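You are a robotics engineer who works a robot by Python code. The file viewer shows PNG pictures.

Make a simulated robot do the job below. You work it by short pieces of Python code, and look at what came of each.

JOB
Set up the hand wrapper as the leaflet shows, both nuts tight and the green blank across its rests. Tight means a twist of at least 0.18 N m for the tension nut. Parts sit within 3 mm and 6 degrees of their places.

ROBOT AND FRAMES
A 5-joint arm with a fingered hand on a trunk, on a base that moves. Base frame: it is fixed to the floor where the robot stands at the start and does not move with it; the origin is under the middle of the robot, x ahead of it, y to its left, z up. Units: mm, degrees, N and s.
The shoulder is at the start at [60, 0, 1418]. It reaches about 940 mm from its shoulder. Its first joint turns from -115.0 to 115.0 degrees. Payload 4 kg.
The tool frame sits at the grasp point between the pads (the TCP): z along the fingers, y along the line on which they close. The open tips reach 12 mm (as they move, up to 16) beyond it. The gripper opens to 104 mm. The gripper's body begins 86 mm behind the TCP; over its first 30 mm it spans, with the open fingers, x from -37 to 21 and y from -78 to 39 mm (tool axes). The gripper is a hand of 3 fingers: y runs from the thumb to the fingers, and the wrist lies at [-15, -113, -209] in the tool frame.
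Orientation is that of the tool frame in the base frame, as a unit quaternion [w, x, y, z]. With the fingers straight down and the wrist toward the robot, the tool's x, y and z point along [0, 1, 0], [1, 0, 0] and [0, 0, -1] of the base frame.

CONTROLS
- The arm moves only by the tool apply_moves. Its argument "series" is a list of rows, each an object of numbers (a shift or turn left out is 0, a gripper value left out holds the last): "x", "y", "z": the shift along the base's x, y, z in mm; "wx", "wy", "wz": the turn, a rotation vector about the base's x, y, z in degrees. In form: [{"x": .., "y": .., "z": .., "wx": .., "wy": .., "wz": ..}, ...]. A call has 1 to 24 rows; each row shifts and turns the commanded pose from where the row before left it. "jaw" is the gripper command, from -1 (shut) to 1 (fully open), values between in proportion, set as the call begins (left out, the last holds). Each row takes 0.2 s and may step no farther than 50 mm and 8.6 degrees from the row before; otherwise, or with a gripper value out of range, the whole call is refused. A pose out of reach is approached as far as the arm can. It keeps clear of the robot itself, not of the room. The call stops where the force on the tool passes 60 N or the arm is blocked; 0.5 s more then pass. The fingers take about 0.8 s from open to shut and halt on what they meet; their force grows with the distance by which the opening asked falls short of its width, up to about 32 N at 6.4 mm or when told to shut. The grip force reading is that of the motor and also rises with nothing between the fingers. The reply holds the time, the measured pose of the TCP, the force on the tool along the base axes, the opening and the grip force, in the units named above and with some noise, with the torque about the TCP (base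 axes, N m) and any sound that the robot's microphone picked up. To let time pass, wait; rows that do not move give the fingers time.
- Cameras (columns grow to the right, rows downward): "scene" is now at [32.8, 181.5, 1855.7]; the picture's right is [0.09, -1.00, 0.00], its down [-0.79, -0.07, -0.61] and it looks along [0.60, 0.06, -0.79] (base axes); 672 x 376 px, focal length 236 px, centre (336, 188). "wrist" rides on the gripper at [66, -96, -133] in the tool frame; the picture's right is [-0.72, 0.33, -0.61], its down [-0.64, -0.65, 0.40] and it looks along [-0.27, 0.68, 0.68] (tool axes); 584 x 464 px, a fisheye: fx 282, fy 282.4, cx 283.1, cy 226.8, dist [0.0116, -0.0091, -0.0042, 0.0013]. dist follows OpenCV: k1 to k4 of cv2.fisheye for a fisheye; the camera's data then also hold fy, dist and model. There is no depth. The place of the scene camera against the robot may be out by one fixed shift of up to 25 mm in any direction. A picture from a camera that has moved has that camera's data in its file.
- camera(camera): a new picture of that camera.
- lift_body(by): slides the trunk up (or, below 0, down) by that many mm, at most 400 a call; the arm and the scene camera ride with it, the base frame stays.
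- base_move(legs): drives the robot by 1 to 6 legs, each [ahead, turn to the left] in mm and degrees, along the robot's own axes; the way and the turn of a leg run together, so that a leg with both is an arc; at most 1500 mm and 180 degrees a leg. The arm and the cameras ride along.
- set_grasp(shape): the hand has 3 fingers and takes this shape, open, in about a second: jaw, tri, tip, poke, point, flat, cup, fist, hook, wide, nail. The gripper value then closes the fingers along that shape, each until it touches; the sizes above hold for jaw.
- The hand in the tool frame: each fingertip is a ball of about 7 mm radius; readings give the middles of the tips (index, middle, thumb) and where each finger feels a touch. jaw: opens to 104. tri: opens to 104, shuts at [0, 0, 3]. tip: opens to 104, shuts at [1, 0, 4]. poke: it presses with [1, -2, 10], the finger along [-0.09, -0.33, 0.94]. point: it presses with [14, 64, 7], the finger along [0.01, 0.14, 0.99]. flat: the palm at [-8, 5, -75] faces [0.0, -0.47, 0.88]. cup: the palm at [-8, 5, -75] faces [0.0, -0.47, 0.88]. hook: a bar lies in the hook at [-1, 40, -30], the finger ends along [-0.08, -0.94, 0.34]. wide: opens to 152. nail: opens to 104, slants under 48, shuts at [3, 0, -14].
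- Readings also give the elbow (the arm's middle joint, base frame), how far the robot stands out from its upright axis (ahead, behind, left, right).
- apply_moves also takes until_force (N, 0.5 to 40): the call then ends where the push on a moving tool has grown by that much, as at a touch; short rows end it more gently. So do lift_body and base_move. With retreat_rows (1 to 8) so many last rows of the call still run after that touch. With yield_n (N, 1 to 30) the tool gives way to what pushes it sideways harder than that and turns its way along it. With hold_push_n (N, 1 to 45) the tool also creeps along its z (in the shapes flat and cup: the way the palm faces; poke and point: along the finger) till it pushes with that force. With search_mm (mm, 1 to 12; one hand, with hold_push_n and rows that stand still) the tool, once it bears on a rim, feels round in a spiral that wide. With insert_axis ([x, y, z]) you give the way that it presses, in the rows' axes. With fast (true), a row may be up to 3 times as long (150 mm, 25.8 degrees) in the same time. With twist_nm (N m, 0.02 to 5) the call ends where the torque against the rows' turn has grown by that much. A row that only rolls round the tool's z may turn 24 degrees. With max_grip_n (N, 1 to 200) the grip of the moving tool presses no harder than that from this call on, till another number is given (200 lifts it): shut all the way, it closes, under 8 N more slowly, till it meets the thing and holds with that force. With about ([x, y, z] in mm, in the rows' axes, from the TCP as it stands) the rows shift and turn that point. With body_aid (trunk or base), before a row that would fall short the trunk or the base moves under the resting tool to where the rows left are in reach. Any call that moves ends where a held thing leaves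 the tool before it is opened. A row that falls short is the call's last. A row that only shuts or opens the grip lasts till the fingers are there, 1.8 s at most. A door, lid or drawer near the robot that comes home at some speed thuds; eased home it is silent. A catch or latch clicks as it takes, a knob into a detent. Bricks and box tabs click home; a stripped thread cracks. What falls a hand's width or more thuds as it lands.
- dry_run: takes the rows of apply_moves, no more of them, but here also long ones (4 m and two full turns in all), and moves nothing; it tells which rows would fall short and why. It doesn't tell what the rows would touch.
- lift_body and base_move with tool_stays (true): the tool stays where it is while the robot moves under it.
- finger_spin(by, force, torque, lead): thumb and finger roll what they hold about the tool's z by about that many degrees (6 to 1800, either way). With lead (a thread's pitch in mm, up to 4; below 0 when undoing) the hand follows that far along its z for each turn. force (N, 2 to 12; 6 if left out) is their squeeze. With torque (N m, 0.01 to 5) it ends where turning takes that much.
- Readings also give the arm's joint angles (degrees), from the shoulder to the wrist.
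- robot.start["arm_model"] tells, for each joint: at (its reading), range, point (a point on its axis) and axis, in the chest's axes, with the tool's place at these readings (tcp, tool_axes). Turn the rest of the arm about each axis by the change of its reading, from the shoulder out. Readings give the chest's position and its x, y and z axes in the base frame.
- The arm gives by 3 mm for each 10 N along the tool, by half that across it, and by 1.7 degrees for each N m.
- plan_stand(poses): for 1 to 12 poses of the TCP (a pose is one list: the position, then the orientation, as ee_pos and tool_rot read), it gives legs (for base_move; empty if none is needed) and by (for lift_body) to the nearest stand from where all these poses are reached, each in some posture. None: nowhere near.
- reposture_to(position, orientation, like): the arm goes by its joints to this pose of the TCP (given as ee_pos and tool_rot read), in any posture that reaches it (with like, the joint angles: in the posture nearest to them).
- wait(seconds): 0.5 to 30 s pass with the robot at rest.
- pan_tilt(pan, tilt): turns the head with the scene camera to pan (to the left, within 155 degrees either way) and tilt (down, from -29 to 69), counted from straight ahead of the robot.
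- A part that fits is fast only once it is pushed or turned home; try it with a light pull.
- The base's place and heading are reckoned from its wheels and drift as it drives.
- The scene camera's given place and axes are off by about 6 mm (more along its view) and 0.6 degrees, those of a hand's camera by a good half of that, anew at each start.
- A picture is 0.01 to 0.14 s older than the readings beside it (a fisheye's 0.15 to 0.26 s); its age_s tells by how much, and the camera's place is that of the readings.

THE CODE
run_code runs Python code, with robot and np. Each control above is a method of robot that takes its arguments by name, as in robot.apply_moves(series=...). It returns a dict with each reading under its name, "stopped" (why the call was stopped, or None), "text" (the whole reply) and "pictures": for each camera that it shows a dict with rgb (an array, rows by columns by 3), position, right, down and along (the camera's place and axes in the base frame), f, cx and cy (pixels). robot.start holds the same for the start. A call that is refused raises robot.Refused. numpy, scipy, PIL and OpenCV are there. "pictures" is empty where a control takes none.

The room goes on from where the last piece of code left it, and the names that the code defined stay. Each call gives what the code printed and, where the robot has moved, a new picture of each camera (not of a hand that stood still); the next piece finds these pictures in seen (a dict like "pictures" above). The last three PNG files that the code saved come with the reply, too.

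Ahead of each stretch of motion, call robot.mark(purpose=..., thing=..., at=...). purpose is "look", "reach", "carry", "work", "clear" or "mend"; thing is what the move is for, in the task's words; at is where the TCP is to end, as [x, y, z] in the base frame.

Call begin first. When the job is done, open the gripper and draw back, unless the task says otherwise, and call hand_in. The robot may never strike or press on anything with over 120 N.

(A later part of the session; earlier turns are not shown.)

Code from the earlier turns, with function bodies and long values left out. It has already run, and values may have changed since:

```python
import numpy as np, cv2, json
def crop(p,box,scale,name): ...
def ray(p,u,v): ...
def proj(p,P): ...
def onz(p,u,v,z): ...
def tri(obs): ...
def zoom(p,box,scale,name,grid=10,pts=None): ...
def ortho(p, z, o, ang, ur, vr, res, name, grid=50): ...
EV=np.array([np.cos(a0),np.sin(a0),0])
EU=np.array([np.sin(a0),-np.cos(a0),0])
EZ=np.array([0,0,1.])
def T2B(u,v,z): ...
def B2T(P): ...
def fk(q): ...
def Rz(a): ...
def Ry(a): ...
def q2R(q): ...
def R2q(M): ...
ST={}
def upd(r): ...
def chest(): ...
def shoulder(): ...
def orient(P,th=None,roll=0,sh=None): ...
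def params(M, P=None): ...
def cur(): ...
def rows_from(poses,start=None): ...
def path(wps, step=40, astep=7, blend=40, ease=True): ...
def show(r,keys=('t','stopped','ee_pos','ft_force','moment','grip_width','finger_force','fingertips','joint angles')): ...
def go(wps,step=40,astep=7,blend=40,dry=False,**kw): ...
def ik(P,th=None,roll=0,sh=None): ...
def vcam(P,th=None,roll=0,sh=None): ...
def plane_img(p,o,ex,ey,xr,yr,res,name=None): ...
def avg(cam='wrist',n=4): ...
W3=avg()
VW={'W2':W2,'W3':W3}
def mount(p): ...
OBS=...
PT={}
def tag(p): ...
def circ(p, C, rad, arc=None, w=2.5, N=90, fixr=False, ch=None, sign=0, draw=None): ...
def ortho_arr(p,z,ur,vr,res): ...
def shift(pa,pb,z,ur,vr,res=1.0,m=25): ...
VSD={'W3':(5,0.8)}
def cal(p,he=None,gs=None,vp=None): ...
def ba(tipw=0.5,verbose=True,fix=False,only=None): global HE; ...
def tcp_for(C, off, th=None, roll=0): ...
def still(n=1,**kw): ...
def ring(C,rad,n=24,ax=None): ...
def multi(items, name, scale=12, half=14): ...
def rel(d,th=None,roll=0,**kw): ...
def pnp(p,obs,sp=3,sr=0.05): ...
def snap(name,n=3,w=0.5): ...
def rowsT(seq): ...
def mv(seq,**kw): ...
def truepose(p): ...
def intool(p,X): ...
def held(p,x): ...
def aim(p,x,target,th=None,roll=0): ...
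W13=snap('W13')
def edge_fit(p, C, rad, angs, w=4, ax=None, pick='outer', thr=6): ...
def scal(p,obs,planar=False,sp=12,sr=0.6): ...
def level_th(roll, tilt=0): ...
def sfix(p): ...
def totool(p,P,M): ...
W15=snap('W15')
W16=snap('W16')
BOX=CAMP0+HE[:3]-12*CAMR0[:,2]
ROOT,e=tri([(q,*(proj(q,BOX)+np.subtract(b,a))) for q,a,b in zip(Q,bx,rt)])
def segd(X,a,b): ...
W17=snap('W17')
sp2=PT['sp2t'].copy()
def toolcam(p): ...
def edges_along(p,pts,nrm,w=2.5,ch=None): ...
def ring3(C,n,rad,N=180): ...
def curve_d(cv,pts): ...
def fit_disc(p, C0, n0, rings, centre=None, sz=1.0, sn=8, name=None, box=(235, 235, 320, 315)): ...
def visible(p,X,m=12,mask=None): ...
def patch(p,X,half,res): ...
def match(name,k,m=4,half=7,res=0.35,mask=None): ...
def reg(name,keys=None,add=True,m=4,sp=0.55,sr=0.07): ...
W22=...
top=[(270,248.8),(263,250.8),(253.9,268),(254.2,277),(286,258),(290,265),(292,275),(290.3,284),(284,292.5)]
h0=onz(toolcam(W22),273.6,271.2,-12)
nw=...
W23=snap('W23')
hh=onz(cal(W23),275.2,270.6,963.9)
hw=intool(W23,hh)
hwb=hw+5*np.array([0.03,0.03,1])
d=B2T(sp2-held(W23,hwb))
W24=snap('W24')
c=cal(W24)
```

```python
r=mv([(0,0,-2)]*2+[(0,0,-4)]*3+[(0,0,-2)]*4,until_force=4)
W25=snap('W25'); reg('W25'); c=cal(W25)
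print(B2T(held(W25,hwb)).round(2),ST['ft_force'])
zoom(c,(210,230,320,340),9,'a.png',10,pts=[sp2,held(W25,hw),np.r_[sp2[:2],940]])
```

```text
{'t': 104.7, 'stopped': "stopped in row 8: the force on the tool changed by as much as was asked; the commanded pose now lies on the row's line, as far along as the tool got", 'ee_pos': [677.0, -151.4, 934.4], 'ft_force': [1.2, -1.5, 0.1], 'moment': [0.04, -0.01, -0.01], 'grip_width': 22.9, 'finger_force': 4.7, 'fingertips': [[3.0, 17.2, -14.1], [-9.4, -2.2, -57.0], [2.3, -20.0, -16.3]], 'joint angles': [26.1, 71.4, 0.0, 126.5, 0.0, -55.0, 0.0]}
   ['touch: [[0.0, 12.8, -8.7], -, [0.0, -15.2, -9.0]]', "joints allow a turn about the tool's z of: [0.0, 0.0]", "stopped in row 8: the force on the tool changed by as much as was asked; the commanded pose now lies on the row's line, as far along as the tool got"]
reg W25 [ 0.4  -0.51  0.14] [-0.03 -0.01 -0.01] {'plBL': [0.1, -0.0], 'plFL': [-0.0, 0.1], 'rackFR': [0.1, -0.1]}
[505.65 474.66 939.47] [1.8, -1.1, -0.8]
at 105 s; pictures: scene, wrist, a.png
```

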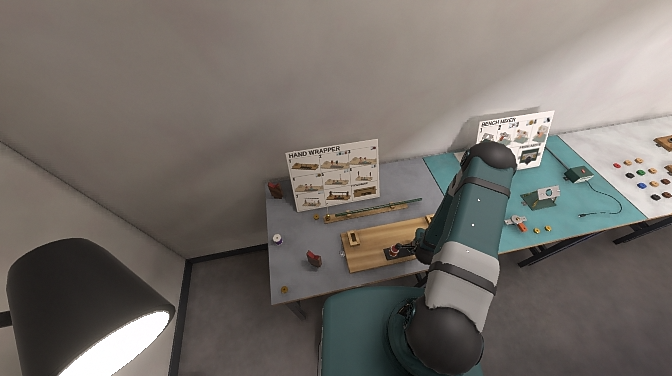

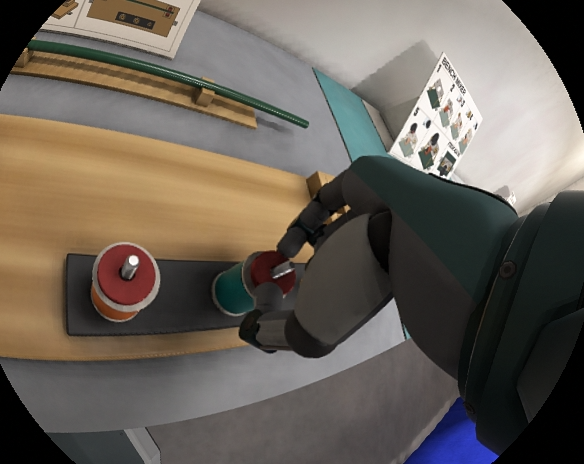

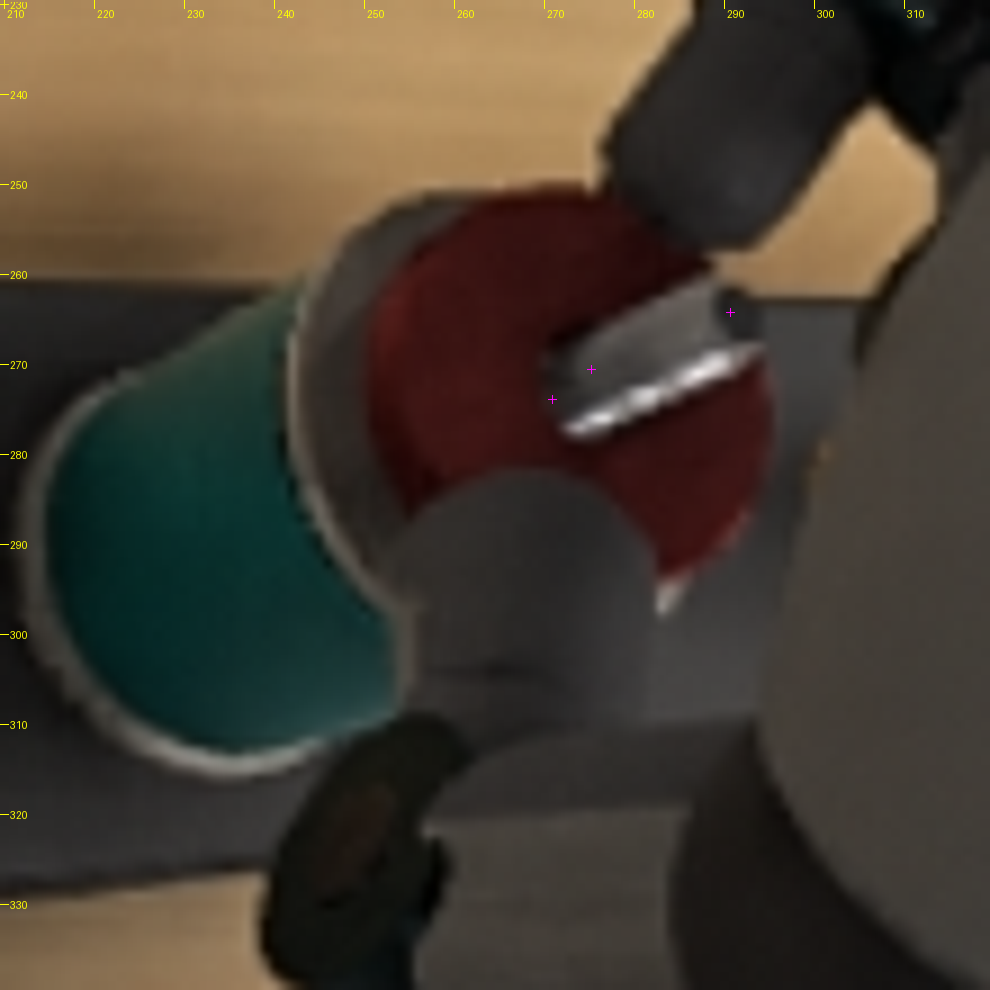

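```python
r=mv([(0.5,0,-1.5),(0,0,-1.5),(0,0,-1.5),(0,0,-1)],until_force=3.5)
robot.mark(purpose='clear',thing='second red washer',at=(cur()[0]+[0,0,50]).tolist())
r=still(1,jaw=-0.25)
W26=snap('W26')
q=toolcam(W26); WP=np.array([-15,-113,-209.]); AX=np.array([0,0.602,0.799])
def axdist(u,v):
    d=ray(q,u,v); o=q['position']; n=np.cross(AX,d); n/=np.linalg.norm(n)
    t=np.linalg.lstsq(np.c_[AX,-d],o-WP,rcond=None)[0]
    return round(abs((o-WP)@n),1),round(t[0],1),(o+d*t[1]).round(0)
for uv in [(575,191),(545,199),(520,211),(490,195),(420,168),(365,157),(500,450),(475,437),(460,400),(430,365),(400,320),(392,295)]: print(uv,axdist(*uv))
def onx(u,v,x):
    d=ray(q,u,v); return (q['position']+d*(x-q['position'][0])/d[0]).round(0)
print('index outer',[onx(*uv,8) for uv in [(284,237),(295,217),(312,200),(328,178),(345,170),(362,157)]])
for k,o in {'ring':{'W15':(316.5,158),'W16':(450,141.5),'W17':(490,104),'W3':(165.7,219.7)}}.items():
    X,e=tri([(cal(VW[v]),*uv) for v,uv in o.items()]); print(k,B2T(X).round(1),e)
multi([(W15,316.5,158,'15'),(W16,450,141.5,'16'),(W17,490,104,'17'),(W3,165.7,219.7,'3')],'b.png',10)
zoom(W26,(200,130,584,464),3,'a.png',20)
```

```text
{'t': 106.7, 'stopped': "stopped in row 4: the force on the tool changed by as much as was asked; the commanded pose now lies on the row's line, as far along as the tool got", 'ee_pos': [678.3, -151.4, 931.9], 'ft_force': [0.8, -1.4, 0.5], 'moment': [0.02, 0.01, 0.01], 'grip_width': 22.2, 'finger_force': 4.2, 'fingertips': [[3.2, 16.6, -14.3], [-9.4, -2.2, -57.0], [2.0, -20.1, -14.6]], 'joint angles': [26.2, 71.9, 0.0, 126.2, 0.0, -55.1, 0.0]}
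   ['touch: [[0.8, 12.4, -10.9], -, [1.2, -15.0, -9.0]]', "joints allow a turn about the tool's z of: [0.0, 0.0]", "stopped in row 4: the force on the tool changed by as much as was asked; the commanded pose now lies on the row's line, as far along as the tool got"]
{'t': 107.8, 'stopped': None, 'ee_pos': [676.0, -150.9, 930.6], 'ft_force': [0.9, -0.6, 0.1], 'moment': [-0.02, -0.02, -0.01], 'grip_width': 38.8, 'finger_force': 0.1, 'fingertips': [[1.3, 26.9, -14.5], [-9.0, -3.0, -48.0], [0.8, -27.5, -15.6]], 'joint angles': [26.2, 72.0, 0.0, 126.3, 0.0, -55.3, -0.1]}
   ['mean force: [0.62, -0.27, 0.11]', "joints allow a turn about the tool's z of: [0.0, 0.0]"]
(575, 191) (np.float64(32.5), np.float64(86.9), array([   8.,  -42., -153.]))
(545, 199) (np.float64(30.5), np.float64(96.1), array([   6.,  -37., -146.]))
(520, 211) (np.float64(27.2), np.float64(104.5), array([   3.,  -34., -138.]))
(490, 195) (np.float64(31.3), np.float64(113.9), array([   7.,  -26., -132.]))
(420, 168) (np.float64(40.9), np.float64(137.9), array([  17.,  -10., -114.]))
(365, 157) (np.float64(48.5), np.float64(161.6), array([ 26.,   5., -95.]))
(500, 450) (np.float64(32.2), np.float64(83.7), array([ -14.,  -88., -123.]))
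(475, 437) (np.float64(33.0), np.float64(91.6), array([ -13.,  -84., -116.]))
(460, 400) (np.float64(27.7), np.float64(103.1), array([ -16.,  -73., -110.]))
(430, 365) (np.float64(24.1), np.float64(119.5), array([-17., -60., -99.]))
(400, 320) (np.float64(16.3), np.float64(143.2), array([-18., -40., -85.]))
(392, 295) (np.float64(9.0), np.float64(154.8), array([-17., -27., -80.]))
index outer [array([  8.,  21., -14.]), array([  8.,  39., -16.]), array([  8.,  48., -30.]), array([  8.,  66., -39.]), array([  8.,  59., -56.]), array([  8.,  61., -71.])]
ring [ 186.1  706.5 1005.9] [[0.1, 0.4], [-0.6, -1.1], [0.2, -0.2], [0.3, 0.8]]
at 108 s; pictures: scene, wrist, b.png, a.png
```

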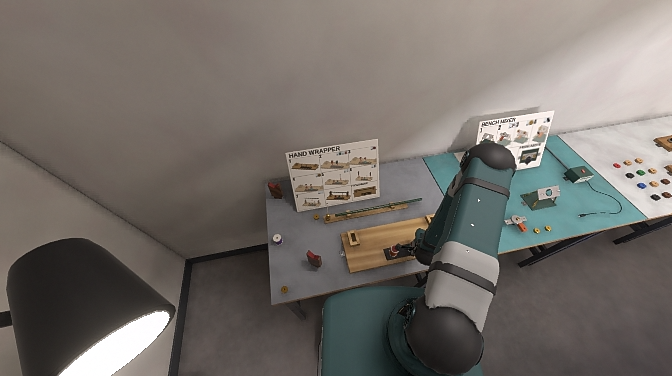

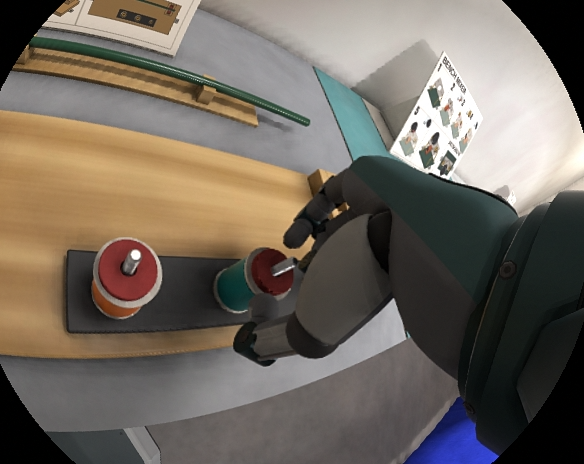

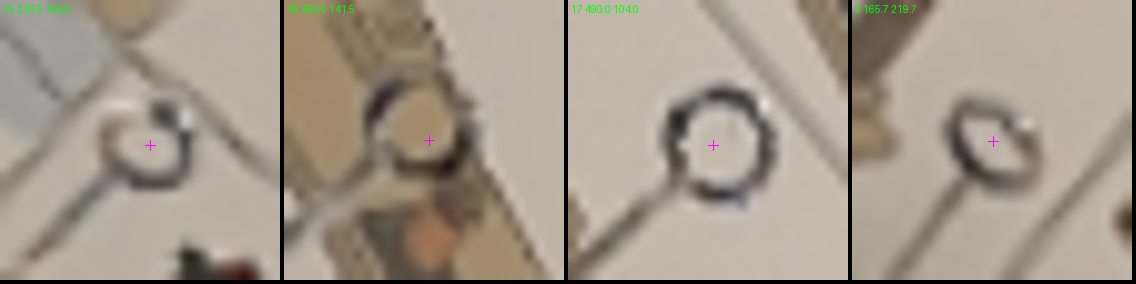

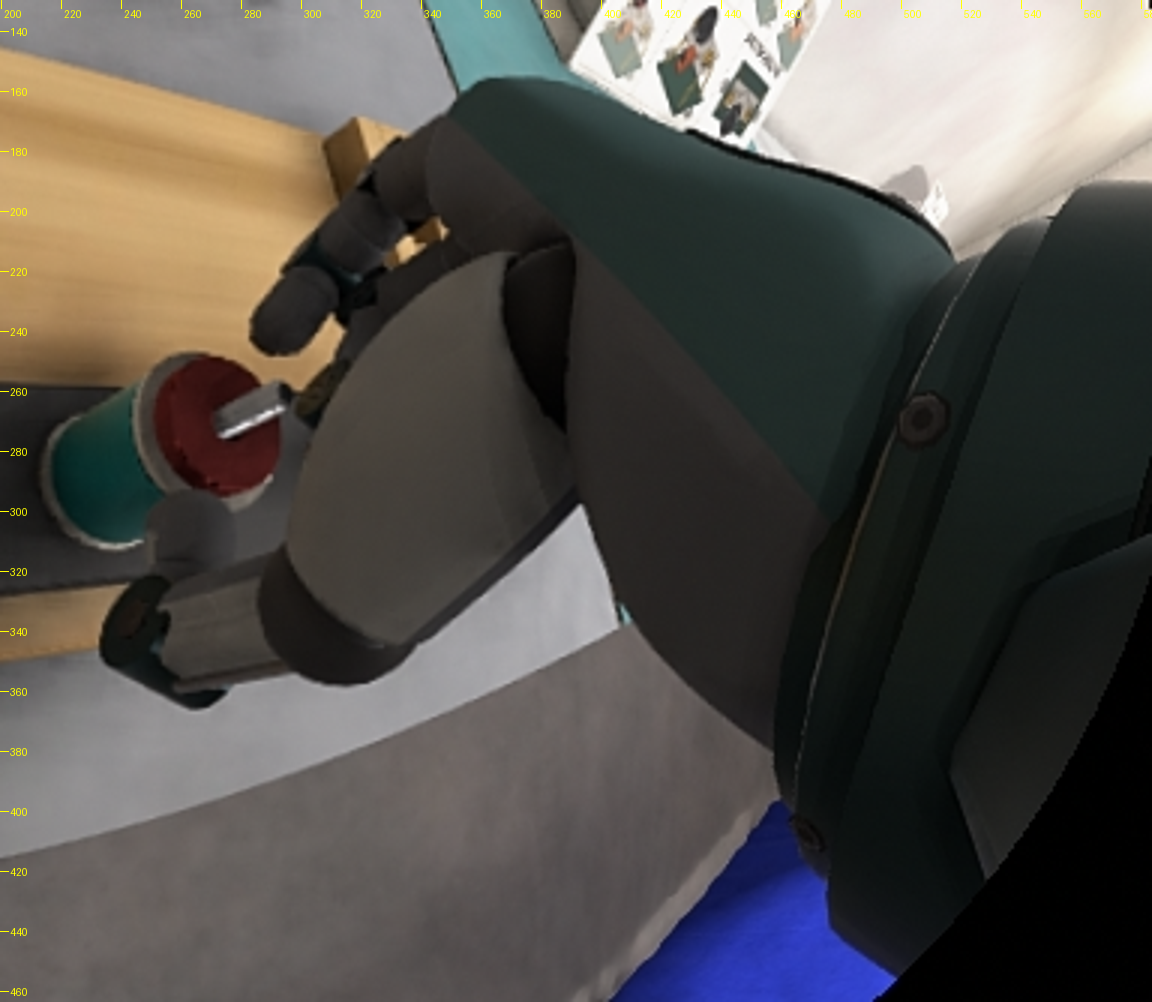

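```python
from scipy.spatial import cKDTree
def seg(a,b,r,n=None):
    a,b=np.array(a,float),np.array(b,float); n=n or max(2,int(np.linalg.norm(b-a)/3))
    return np.c_[np.linspace(a,b,n),np.full(n,r)]
def boxpts(lo,hi,st=5):
    g=[np.linspace(l,h,max(2,int((h-l)/st)+1)) for l,h in zip(lo,hi)]; P=np.stack(np.meshgrid(*g,indexing='ij'),-1).reshape(-1,3)
    on=np.zeros(len(P),bool)
    for i in range(3): on|=(P[:,i]==g[i][0])|(P[:,i]==g[i][-1])
    return np.c_[P[on],np.zeros(on.sum())]
def handmodel(op=40,shape='tip'):
    h=op/2+7; parts={}
    e2=np.cross(AX,[1,0,0]); ang=np.linspace(0,2*np.pi,48,endpoint=False)
    parts['wrist']=np.array([np.r_[WP+AX*s_+(44 if s_<40 else 34)*(np.cos(a)*np.array([1,0,0])+np.sin(a)*e2),0] for s_ in np.arange(-40,101,5) for a in ang])
    parts['palm']=boxpts([-37,-60,-129],[24,39,-80])
    zt=-14.5 if shape=='nail' else 3.5
    fs=[seg([0,h,zt],[0,min(h+22,62),zt-38],8),seg([0,min(h+22,62),zt-38],[3,40,-85],11)]
    if shape in('jaw','tri'): fs=[x+[dx,0,0,0] for x in fs for dx in (6,-11)]
    else: fs.append(seg([-10,-4,-42],[-14,40,-55],11))
    parts['fingers']=np.vstack(fs)
    parts['thumb']=np.vstack([seg([0,-h,zt],[0,-min(h+10,62),zt-30],9),seg([0,-min(h+10,62),zt-30],[0,-35,-85],16)])
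    parts['cam']=np.vstack([np.r_[BOX,17][None],seg(BOX,ROOT,6)])
    return parts
def restpts(c,yaw,z0):
    P=boxpts([-27.5,-9,0],[27.5,9,116],3); P[:,:3]=P[:,:3]@Rz(yaw).T+[c[0],c[1],z0]; return P
OB={}
def setob(k,P): P=np.array(P,float); OB[k]=(cKDTree(P[:,:3]),P[:,3].max())
setob('guide',np.vstack([seg([186,706.5,900],[186,706.5,1000],1.5),np.array([[186+4.5*np.cos(a),706.5,1006+4.5*np.sin(a),1.5] for a in np.linspace(0,6.28,16)])]))
setob('guidefoot',seg([186,706.5,868],[186,706.5,900],10))
setob('leaflet',[[u,772+0.5*t,864+0.866*t,0] for u in np.arange(45,470,4) for t in np.arange(0,300,4)])
setob('near',restpts((91.7,507),-39,861)); setob('far',restpts((-34,881),-21,861))
setob('purple',seg([-53,643,865],[-53,643,895],18)); setob('sp1',seg([421.6,474.3,895],[421.6,474.3,948],17)); setob('sp2',seg([505.6,473.7,895],[505.6,473.7,948],17))
setob('sockL',boxpts([254,542,878],[296,609,900],4)); setob('sockR',boxpts([634,542,878],[680,609,900],4))
setob('blank',seg([222,700,892],[662,700,892],6))
setob('wall',[[u,968,z,0] for u in np.arange(-200,900,8) for z in np.arange(860,1300,8)])
TB=np.array([EU,EV,EZ])
def clear(poses,op=40,shape='tip',skip=(),lim=40,extra=None):
    H=handmodel(op,shape); best={}
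    if extra is not None: H['held']=extra
    for i,(P,M) in enumerate(poses):
        for hn,h in H.items():
            X=(P+h[:,:3]@M.T)@TB.T
            for k,(t,r0) in OB.items():
                if k in skip: continue
                dmin=(t.query(X,distance_upper_bound=lim+40)[0]-h[:,3]-r0).min()
                if dmin<lim and dmin<best.get(k,(1e9,))[0]: best[k]=(round(float(dmin)),hn,i)
    return best
n1=PT['nut1'].copy(); print(B2T(n1))
for roll in (0,-10,-15,-20,-25):
    th=level_th(roll); P=tcp_for([n1[0],n1[1],868.5],[1,0,3.5],th,roll); M=orient(P,th,roll)[0]
    print(roll,clear([(P,M)],40,'tip'))
```

```text
[132.93272749 726.59840357 875.45283226]
0 {'guide': (5, 'palm', 0), 'guidefoot': (20, 'thumb', 0), 'leaflet': (8, 'fingers', 0)}
-10 {'guide': (7, 'wrist', 0), 'guidefoot': (18, 'thumb', 0), 'leaflet': (11, 'fingers', 0)}
-15 {'guide': (10, 'wrist', 0), 'guidefoot': (17, 'thumb', 0), 'leaflet': (13, 'fingers', 0)}
-20 {'guide': (13, 'wrist', 0), 'guidefoot': (15, 'thumb', 0), 'leaflet': (14, 'fingers', 0)}
-25 {'guide': (16, 'palm', 0), 'guidefoot': (14, 'thumb', 0), 'leaflet': (15, 'fingers', 0)}
at 108 s; pictures: none, as the robot has not moved
```

```python
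RN=-17; TN=level_th(RN); P0=cur()[0]
Pg=tcp_for([n1[0],n1[1],868.5],[1,0,3.5],TN,RN)
wp1=[(P0+[0,0,70],None,0),(T2B(300,560,1010),None,0),(T2B(110,670,985),TN,RN)]
print(clear(path(wp1,blend=45),40,'nail',skip=('sp2',)))
print('shape change',clear([(T2B(110,670,985),orient(T2B(110,670,985),TN,RN)[0])],104,'jaw'))
robot.mark(purpose='reach',thing='tension nut',at=Pg.tolist())
r=go(wp1,blend=45)
r=upd(robot.set_grasp(shape='tip')); show(r)
wp2=[(Pg+T2B(-8,-8,38),TN,RN)]
print(clear(path(wp2),104,'tip'),clear(path(wp2),42,'tip'))
```

```text
{}
shape change {}
{'t': 111.5, 'stopped': None, 'ee_pos': [616.5, 283.0, 985.3], 'ft_force': [-0.9, 0.0, -0.2], 'moment': [0.0, 0.01, -0.02], 'grip_width': 38.8, 'finger_force': 0.2, 'fingertips': [[1.3, 26.9, -14.5], [-8.8, -2.6, -47.3], [0.8, -27.5, -15.6]], 'joint angles': [-31.3, 63.1, 0.0, 108.4, 0.0, -29.6, -17.6]}
   ["joints allow a turn about the tool's z of: [0.0, 0.0]"]
{'t': 112.4, 'stopped': None, 'ee_pos': [616.4, 284.5, 984.7], 'ft_force': [0.5, 0.9, 0.5], 'moment': [0.0, 0.01, 0.01], 'grip_width': 93.7, 'finger_force': 0.0, 'fingertips': [[-0.8, 56.2, 3.4], [-8.8, -2.6, -47.3], [0.9, -59.5, 1.7]], 'joint angles': [-31.3, 63.0, 0.0, 108.6, 0.0, -29.8, -17.5]}
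{'guide': (21, 'palm', 3), 'leaflet': (15, 'fingers', 3), 'guidefoot': (31, 'thumb', 3)} {'guide': (21, 'palm', 3), 'guidefoot': (29, 'thumb', 3), 'leaflet': (38, 'fingers', 3)}
at 112 s; pictures: scene, wrist
```

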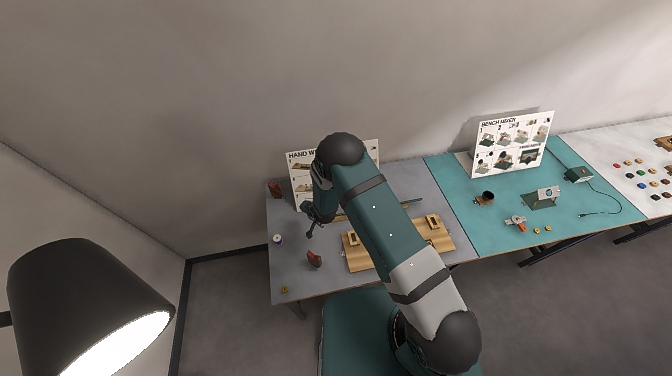

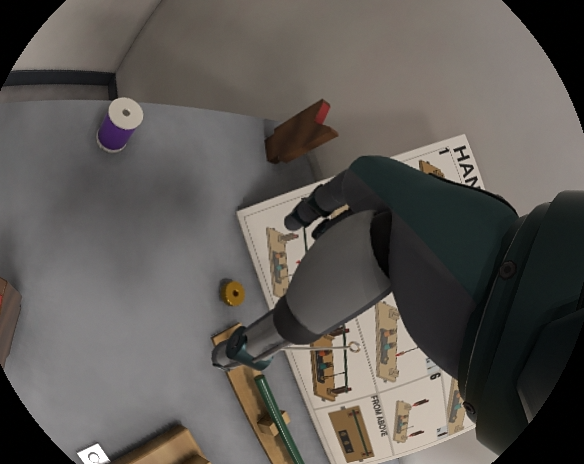

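```python
W27=tag(dict(seen['wrist'])); VW['W27']=W27; VSD['W27']=(0.8,0.08)
r=go(wp2,step=30,jaw=-0.2)
W28=snap('W28'); reg('W28',['purple','leafBL','rackFL'],add=True); c=cal(W28)
zoom(c,(190,220,330,360),7,'a.png',10,pts=[n1]+ring(n1,12)+[held(W28,t) for t in W28['tips']])
print(ST['fingertips'],ST['grip_width'])
```

```text
{'t': 115.9, 'stopped': None, 'ee_pos': [663.4, 304.1, 909.7], 'ft_force': [0.7, 0.2, 0.5], 'moment': [0.03, 0.0, -0.03], 'grip_width': 44.1, 'finger_force': 4.5, 'fingertips': [[0.1, 26.7, 3.7], [-8.5, -4.5, -48.5], [0.1, -29.7, 2.5]], 'joint angles': [-28.8, 77.3, 0.0, 90.1, 0.0, -25.8, -16.8]}
   ["joints allow a turn about the tool's z of: [0.0, 0.0]"]
reg W28 [-0.4   0.75  0.44] [ 0.04  0.   -0.03] {'purple': [0.3, -0.1], 'leafBL': [-0.1, 0.0]}
[[-0.4, 28.5, 4.0], [-9.6, -4.3, -47.3], [0.2, -28.8, 3.0]] 43.3
at 116 s; pictures: scene, wrist, a.png
```

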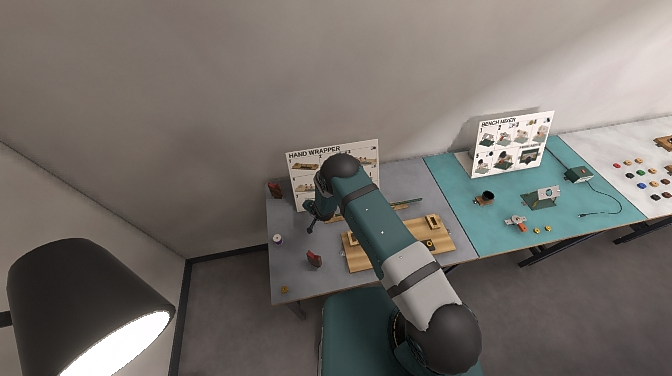

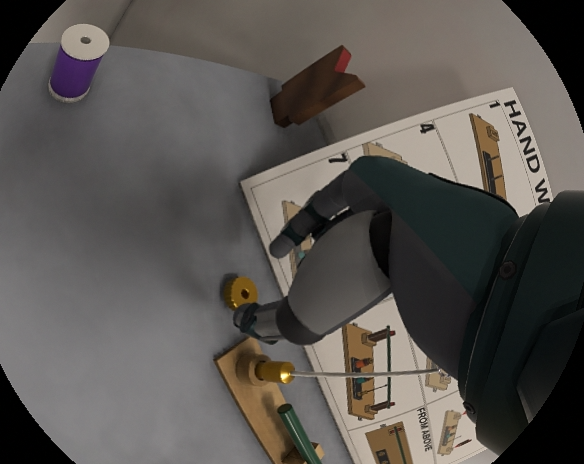

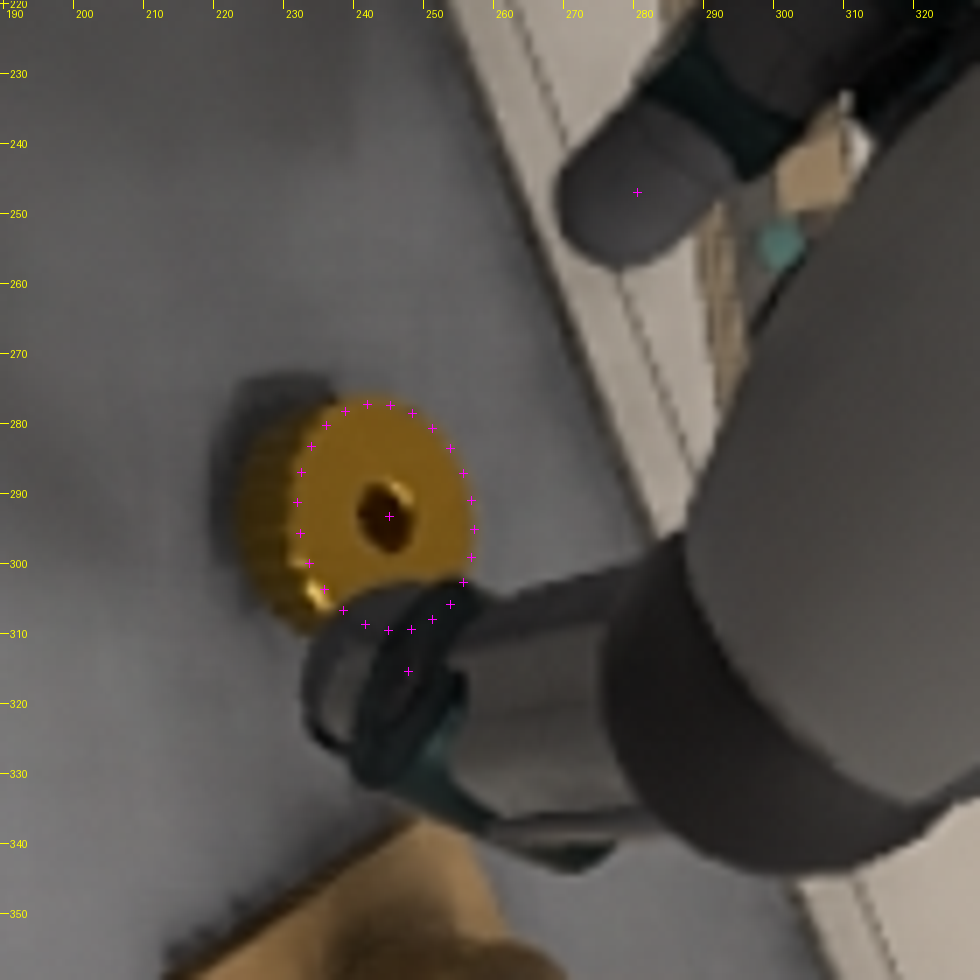

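```python
n1=onz(c,244.7,293.1,n1[2])
d=aim(W28,[0,-0.3,3.5],[n1[0],n1[1],869],TN,RN); print(B2T(d)); P0=cur()[0]
r=go([(P0+d+[0,0,14],TN,RN),(P0+d,TN,RN)],step=12,blend=10,until_force=3)
r=still(1,jaw=-1,max_grip_n=6)
W29=snap('W29'); reg('W29',['purple','leafBL'],add=True); c=cal(W29)
zoom(c,(210,230,320,340),9,'a.png',10,pts=[n1]+ring(n1,12.6)+ring(n1-[0,0,12],12.6))
print(ST['fingertips'],ST['grip_width'],intool(W29,n1))
```

```text
[  8.64947293   6.16050881 -38.56351275]
{'t': 118.8, 'stopped': "stopped in row 5: the force on the tool changed by as much as was asked; the commanded pose now lies on the row's line, as far along as the tool got", 'ee_pos': [674.0, 303.0, 873.6], 'ft_force': [-1.2, -0.3, 1.4], 'moment': [0.04, 0.01, -0.01], 'grip_width': 42.0, 'finger_force': 0.1, 'fingertips': [[0.5, 27.6, 3.7], [-9.6, -4.3, -47.3], [0.2, -28.8, 3.0]], 'joint angles': [-28.0, 83.9, 0.0, 82.7, 0.0, -24.6, -16.6]}
   ['touch: [[3.4, 29.1, 11.5], -, -]', "joints allow a turn about the tool's z of: [0.0, 0.0]", "stopped in row 5: the force on the tool changed by as much as was asked; the commanded pose now lies on the row's line, as far along as the tool got"]
{'t': 120.0, 'stopped': None, 'ee_pos': [673.2, 303.2, 873.4], 'ft_force': [0.0, 0.8, 3.6], 'moment': [0.1, -0.08, -0.01], 'grip_width': 17.5, 'finger_force': 5.5, 'fingertips': [[0.3, 16.3, 5.5], [-7.8, -4.6, -47.5], [-1.2, -21.3, 3.2]], 'joint angles': [-28.0, 83.8, 0.0, 82.9, 0.0, -24.8, -16.6]}
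   ['mean force: [0.02, 0.6, 2.69]', 'touch: [[2.7, 16.4, 10.3], -, [-1.1, -14.3, 2.7]]', "joints allow a turn about the tool's z of: [0.0, 0.0]"]
reg W29 [-0.72  0.05  0.31] [0.03 0.   0.03] {'leafBL': [-0.0, -0.2]}
[[1.2, 14.4, 4.0], [-8.2, -4.0, -51.7], [0.3, -19.9, 2.8]] 19.4 [-2.69593215 -2.44929929 -2.13557435]
at 120 s; pictures: scene, wrist, a.png
```

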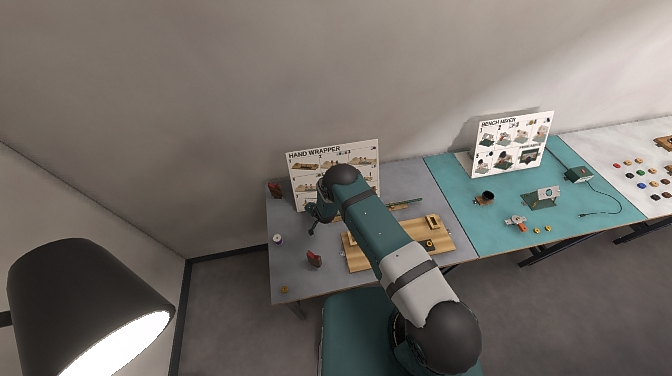

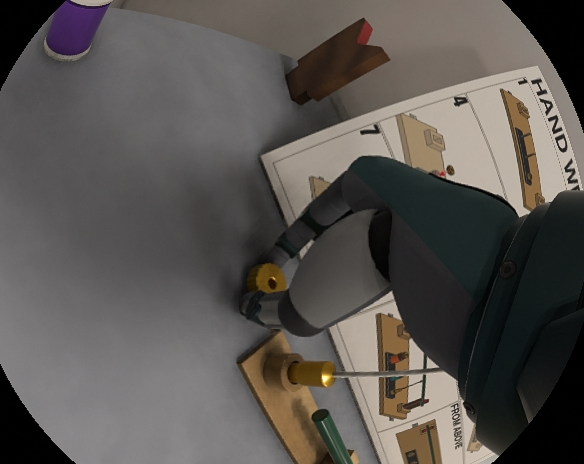

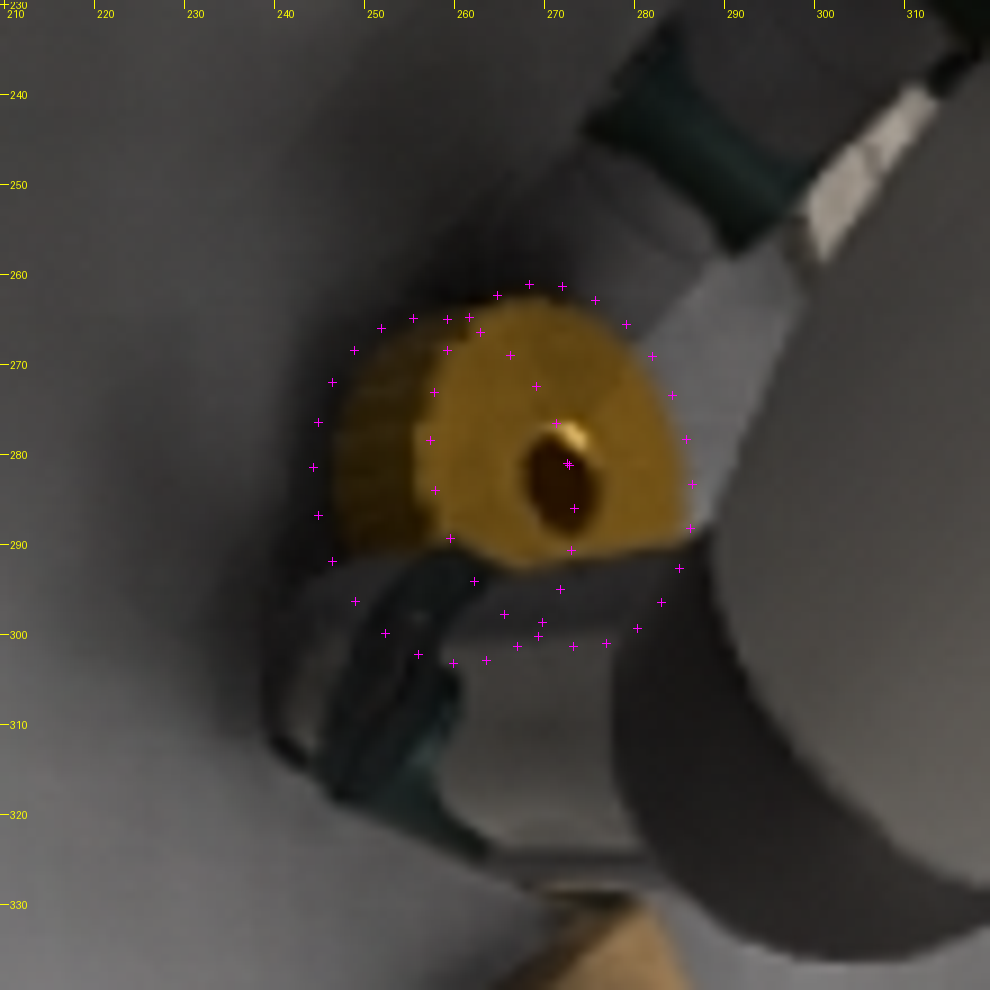

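```python
hn=intool(W29,onz(c,272,282.8,n1[2])); nn=truepose(W29)[1].T@[0,0,-1]; print(hn,nn)
P0=cur()[0]; Ph=tcp_for(sp2+[0,0,18],hn+13*nn,TN,RN); print(ik(Ph,TN,RN))
wp=[(P0+[0,0,18],TN,RN),(P0+T2B(-18,-30,70),TN,RN),(T2B(120,630,1000),TN,RN),(T2B(330,550,1015),TN,RN),(Ph+T2B(-25,10,15),TN,RN),(Ph,TN,RN)]
print(clear(path(wp,blend=40),22,'tip'))
robot.mark(purpose='carry',thing='tension nut',at=(Ph-[0,0,20]).tolist())
r=mv([(0,0,5),(0,0,10)])
r=go(wp[1:],blend=40)
W30=snap('W30'); reg('W30'); c=cal(W30)
zoom(c,(210,230,320,340),9,'a.png',10,pts=[sp2,held(W30,hn)]+[held(W30,x) for x in ring3(hn,nn,12.6,24)])
```

```text
[-2.84200598 -3.72341897 -2.10968174] [ 1.75702080e-01 -1.37872830e-04  9.84443376e-01]
[ -2.1  61.5 133.6 -53.3 -17. ]
{'guide': (18, 'palm', 0), 'leaflet': (31, 'fingers', 0), 'guidefoot': (25, 'thumb', 0), 'sp1': (34, 'thumb', 12), 'sp2': (13, 'thumb', 15)}
{'t': 121.4, 'stopped': None, 'ee_pos': [674.0, 302.2, 886.4], 'ft_force': [-0.4, -0.3, 0.2], 'moment': [0.02, 0.01, -0.03], 'grip_width': 18.7, 'finger_force': 2.9, 'fingertips': [[1.2, 14.4, 4.0], [-7.6, -3.3, -56.4], [0.3, -19.9, 2.8]], 'joint angles': [-27.9, 81.3, 0.0, 85.4, 0.0, -24.7, -16.7]}
   ['touch: [[-1.0, 10.4, 3.9], -, [-0.7, -14.3, 3.6]]', "joints allow a turn about the tool's z of: [0.0, 0.0]"]
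{'t': 125.1, 'stopped': None, 'ee_pos': [682.1, -144.8, 985.6], 'ft_force': [-0.5, 0.6, 0.8], 'moment': [0.0, -0.01, 0.01], 'grip_width': 18.3, 'finger_force': 3.5, 'fingertips': [[1.2, 14.4, 4.0], [-8.0, -3.2, -57.7], [0.0, -19.5, 3.0]], 'joint angles': [23.5, 61.9, 0.0, 133.0, 0.0, -53.2, -16.8]}
   ['touch: [[-0.6, 9.6, 4.0], -, [-1.0, -13.7, 4.5]]', "joints allow a turn about the tool's z of: [0.0, 0.0]"]
reg W30 [0.39 0.35 0.05] [-0.01 -0.04 -0.  ] {'plBL': [0.1, 0.1], 'plFL': [0.1, -0.1], 'rackFR': [0.0, -0.1]}
at 126 s; pictures: scene, wrist, a.png
```

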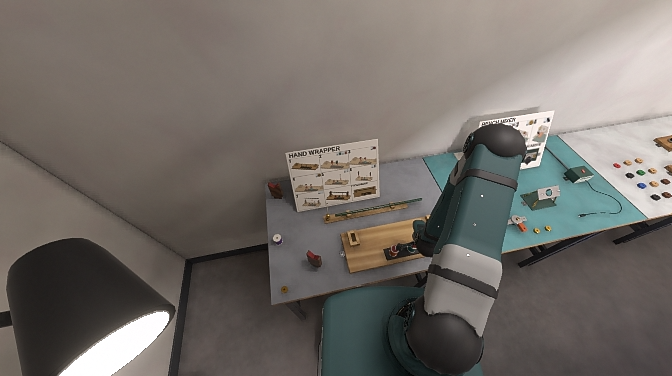

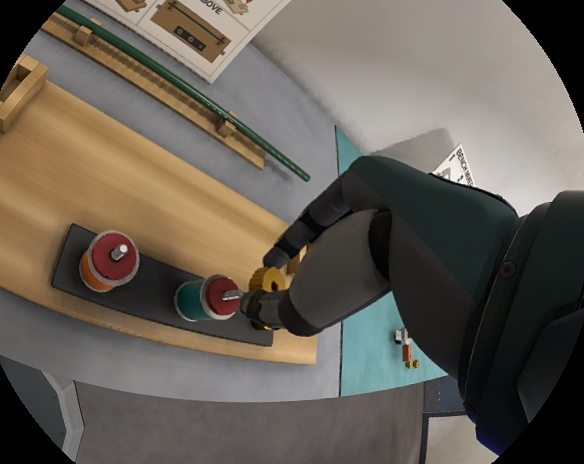

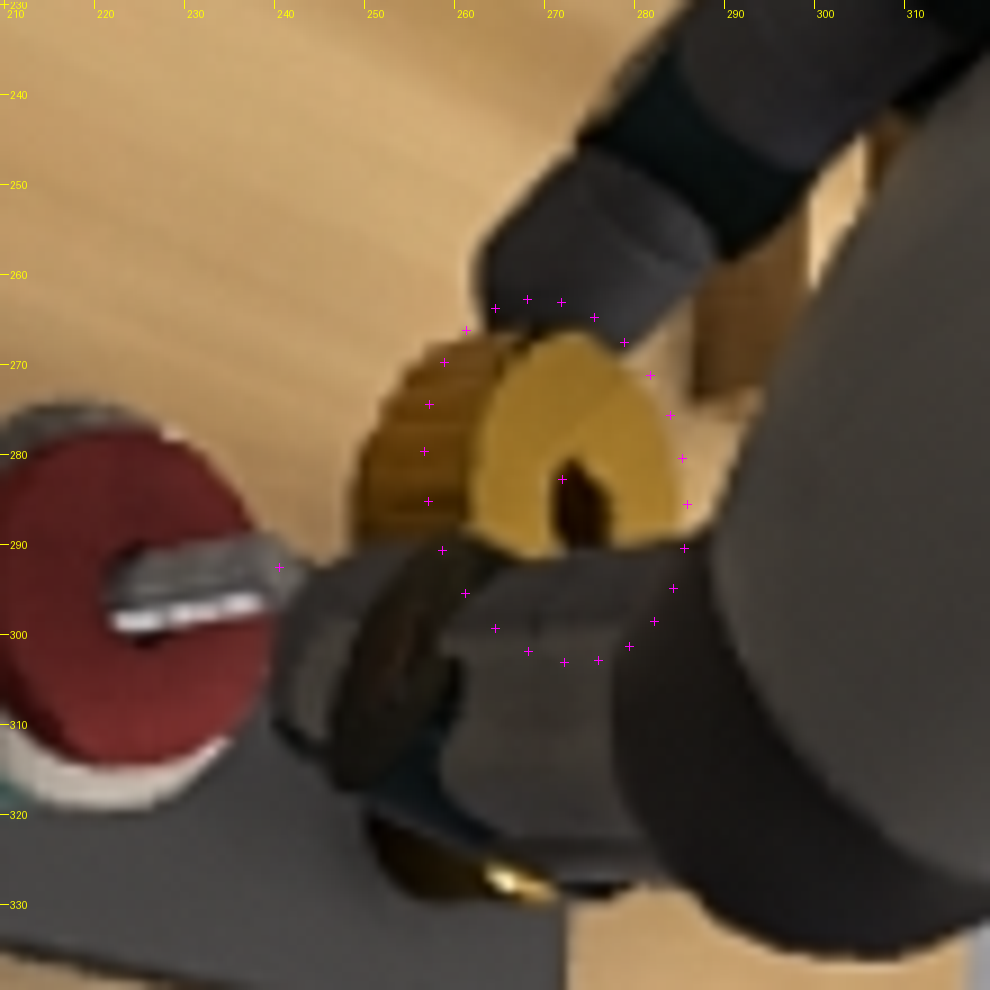

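```python
top=[(272.5,266.5),(267.5,269),(263.5,274.5),(262,283),(263,289),(278,269.5),(282,276),(284.3,284),(284.5,288)]
bot=[(248.7,286),(250.5,278),(254,272),(258,268.5)]
for hk in (8,9,10,11):
    a,b=fit_disc(W30,hn+[0,0,1],nn,[(12.6,0,top),(12.6,hk,bot)],centre=(274,286),sz=2,sn=30)
# same fit on the picture taken while it still lay on the table
top29=[(268,262.7),(262,266),(257.3,273),(255.7,281),(256.7,288),(274,264),(280,269.5),(284,278),(285.5,286)]
bot29=[(246.8,280),(247.8,274),(251,268.5),(247,288)]
for hk in (8,9,10,11):
    a,b=fit_disc(W29,hn,nn,[(12.6,0,top29),(12.6,hk,bot29)],centre=(272,282.8),sz=0.3,sn=30)
a,b=fit_disc(W30,hn+[0,0,1],nn,[(12.6,0,top),(12.6,9.5,bot)],centre=(274,286),sz=2,sn=30,name='a.png')
zoom(W13,(20,45,75,90),18,'b.png',10)
```

```text
disc [-4.96 -5.03 -2.25] tilt [11.9 -5.1] sd [0.8 1.4 1.9 1.3 1.6] rms 1.77 world axis [-0.204 -0.002 -0.979]
disc [-5.74 -4.06 -0.79] tilt [11.5 -4.8] sd [0.7 1.3 1.7 1.2 1.5] rms 1.04 world axis [-0.198  0.001 -0.98 ]
disc [-7.09 -2.02  2.01] tilt [11.  -4.3] sd [1.  1.6 2.3 1.1 1.5] rms 0.82 world axis [-0.188  0.006 -0.982]
disc [-8.99  0.88  6.07] tilt [10.4 -3.2] sd [1.  1.5 2.2 1.2 1.5] rms 1.21 world axis [-0.173  0.018 -0.985]
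disc [-2.3  -4.29 -2.18] tilt [2.4 2.4] sd [0.2 0.3 0.3 1.8 1.5] rms 1.01 world axis [-0.055  0.017 -0.998]
disc [-2.6  -4.03 -2.08] tilt [1.1 1.3] sd [0.2 0.3 0.3 1.3 1.7] rms 0.73 world axis [-0.028  0.012 -1.   ]
disc [-2.8  -3.84 -2.01] tilt [0.1 0.4] sd [0.2 0.3 0.3 1.3 1.9] rms 1.22 world axis [-0.004  0.005 -1.   ]
disc [-2.9  -3.78 -1.97] tilt [-1.   0.1] sd [0.2 0.3 0.3 1.3 1.9] rms 1.95 world axis [ 0.015  0.01  -1.   ]
disc [-6.29 -3.24  0.33] tilt [11.3 -4.7] sd [0.8 1.4 1.9 1.1 1.5] rms 0.84 world axis [-0.194  0.002 -0.981]
at 126 s; pictures: a.png, b.png
```

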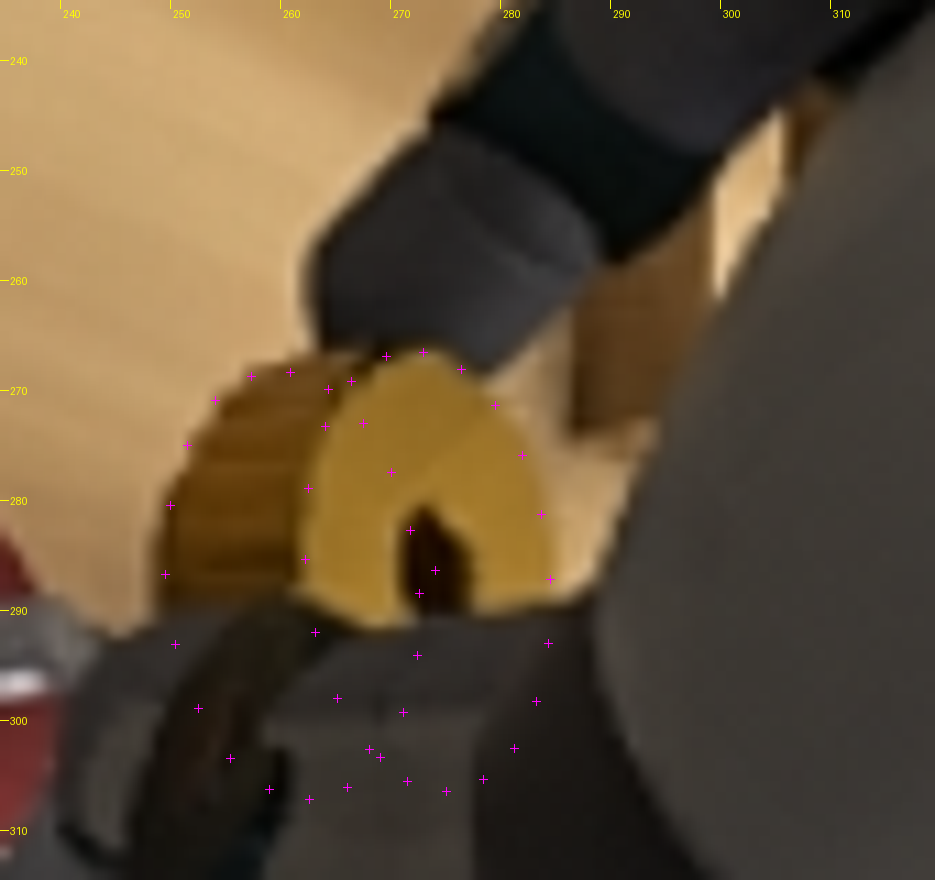

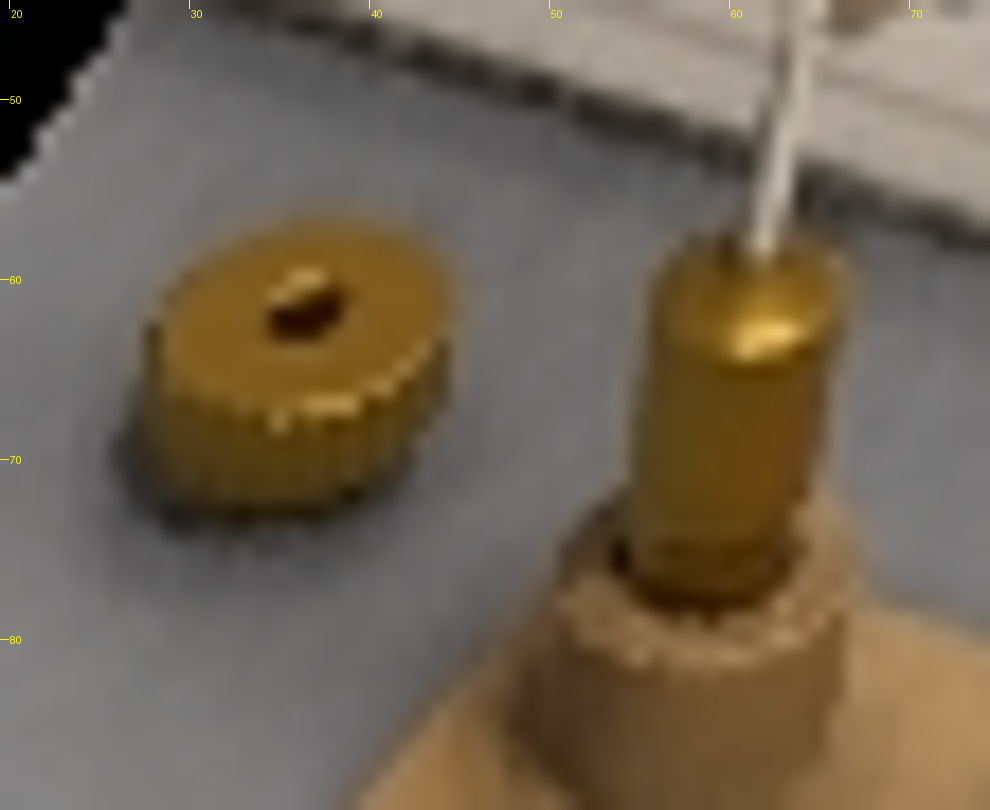

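```python
hn,nn=a,b
ZB=878.5
spot=T2B(525,560,ZB); Ps=tcp_for(spot+[0,0,1.5],hn+13.3*nn,TN,RN)
P0=cur()[0]; wp=[(np.r_[Ps[:2],P0[2]-5],TN,RN),(Ps+[0,0,8],TN,RN)]
print(B2T(Ps),clear(path(wp,blend=35),22,'tip'),clear([(Ps,orient(Ps)[0]),(Ps,orient(Ps,TN,RN)[0])],40,'tip'))
robot.mark(purpose='mend',thing='tension nut',at=Ps.tolist())
r=go(wp,step=30,blend=35,max_grip_n=8)
r=mv([(0,0,-3),(0,0,-3)]+[(0,0,-1.5)]*5,until_force=2.5)
W31=snap('W31'); reg('W31'); c=cal(W31)
zoom(c,(210,230,320,340),9,'a.png',10,pts=[held(W31,hn)])
print(B2T(held(W31,hn)),ST['ft_force'])
```

```text
[522.66746356 565.26513701 892.22866475] {'sp2': (8, 'thumb', 0)} {'sp2': (19, 'palm', 0)}
{'t': 127.4, 'stopped': None, 'ee_pos': [758.5, -114.3, 902.4], 'ft_force': [0.7, -0.6, 0.0], 'moment': [0.02, 0.01, 0.0], 'grip_width': 16.8, 'finger_force': 3.4, 'fingertips': [[0.5, 15.5, 4.7], [-8.8, -2.4, -58.1], [0.0, -19.5, 3.0]], 'joint angles': [19.2, 75.7, 0.0, 110.0, 0.0, -43.8, -17.2]}
   ['touch: [[-1.0, 10.6, 4.8], -, [-1.2, -12.6, 3.9]]', "joints allow a turn about the tool's z of: [0.0, 0.0]"]
{'t': 129.5, 'stopped': "stopped in row 7: the force on the tool changed by as much as was asked; the commanded pose now lies on the row's line, as far along as the tool got", 'ee_pos': [758.5, -114.3, 891.8], 'ft_force': [0.0, 0.2, 1.6], 'moment': [0.0, -0.01, -0.01], 'grip_width': 17.6, 'finger_force': 5.1, 'fingertips': [[-0.1, 14.0, 4.6], [-8.0, -3.0, -56.0], [0.0, -19.5, 3.0]], 'joint angles': [19.1, 77.4, 0.0, 108.5, 0.0, -44.0, -17.2]}
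   ['touch: [[-1.8, 10.1, 4.6], -, [-1.6, -12.1, 3.2]]', "joints allow a turn about the tool's z of: [0.0, 0.0]", "stopped in row 7: the force on the tool changed by as much as was asked; the commanded pose now lies on the row's line, as far along as the tool got"]
no features
[527.44283512 557.11734974 892.36122024] [-0.4, -0.4, -0.6]
at 130 s; pictures: scene, wrist, a.png
```

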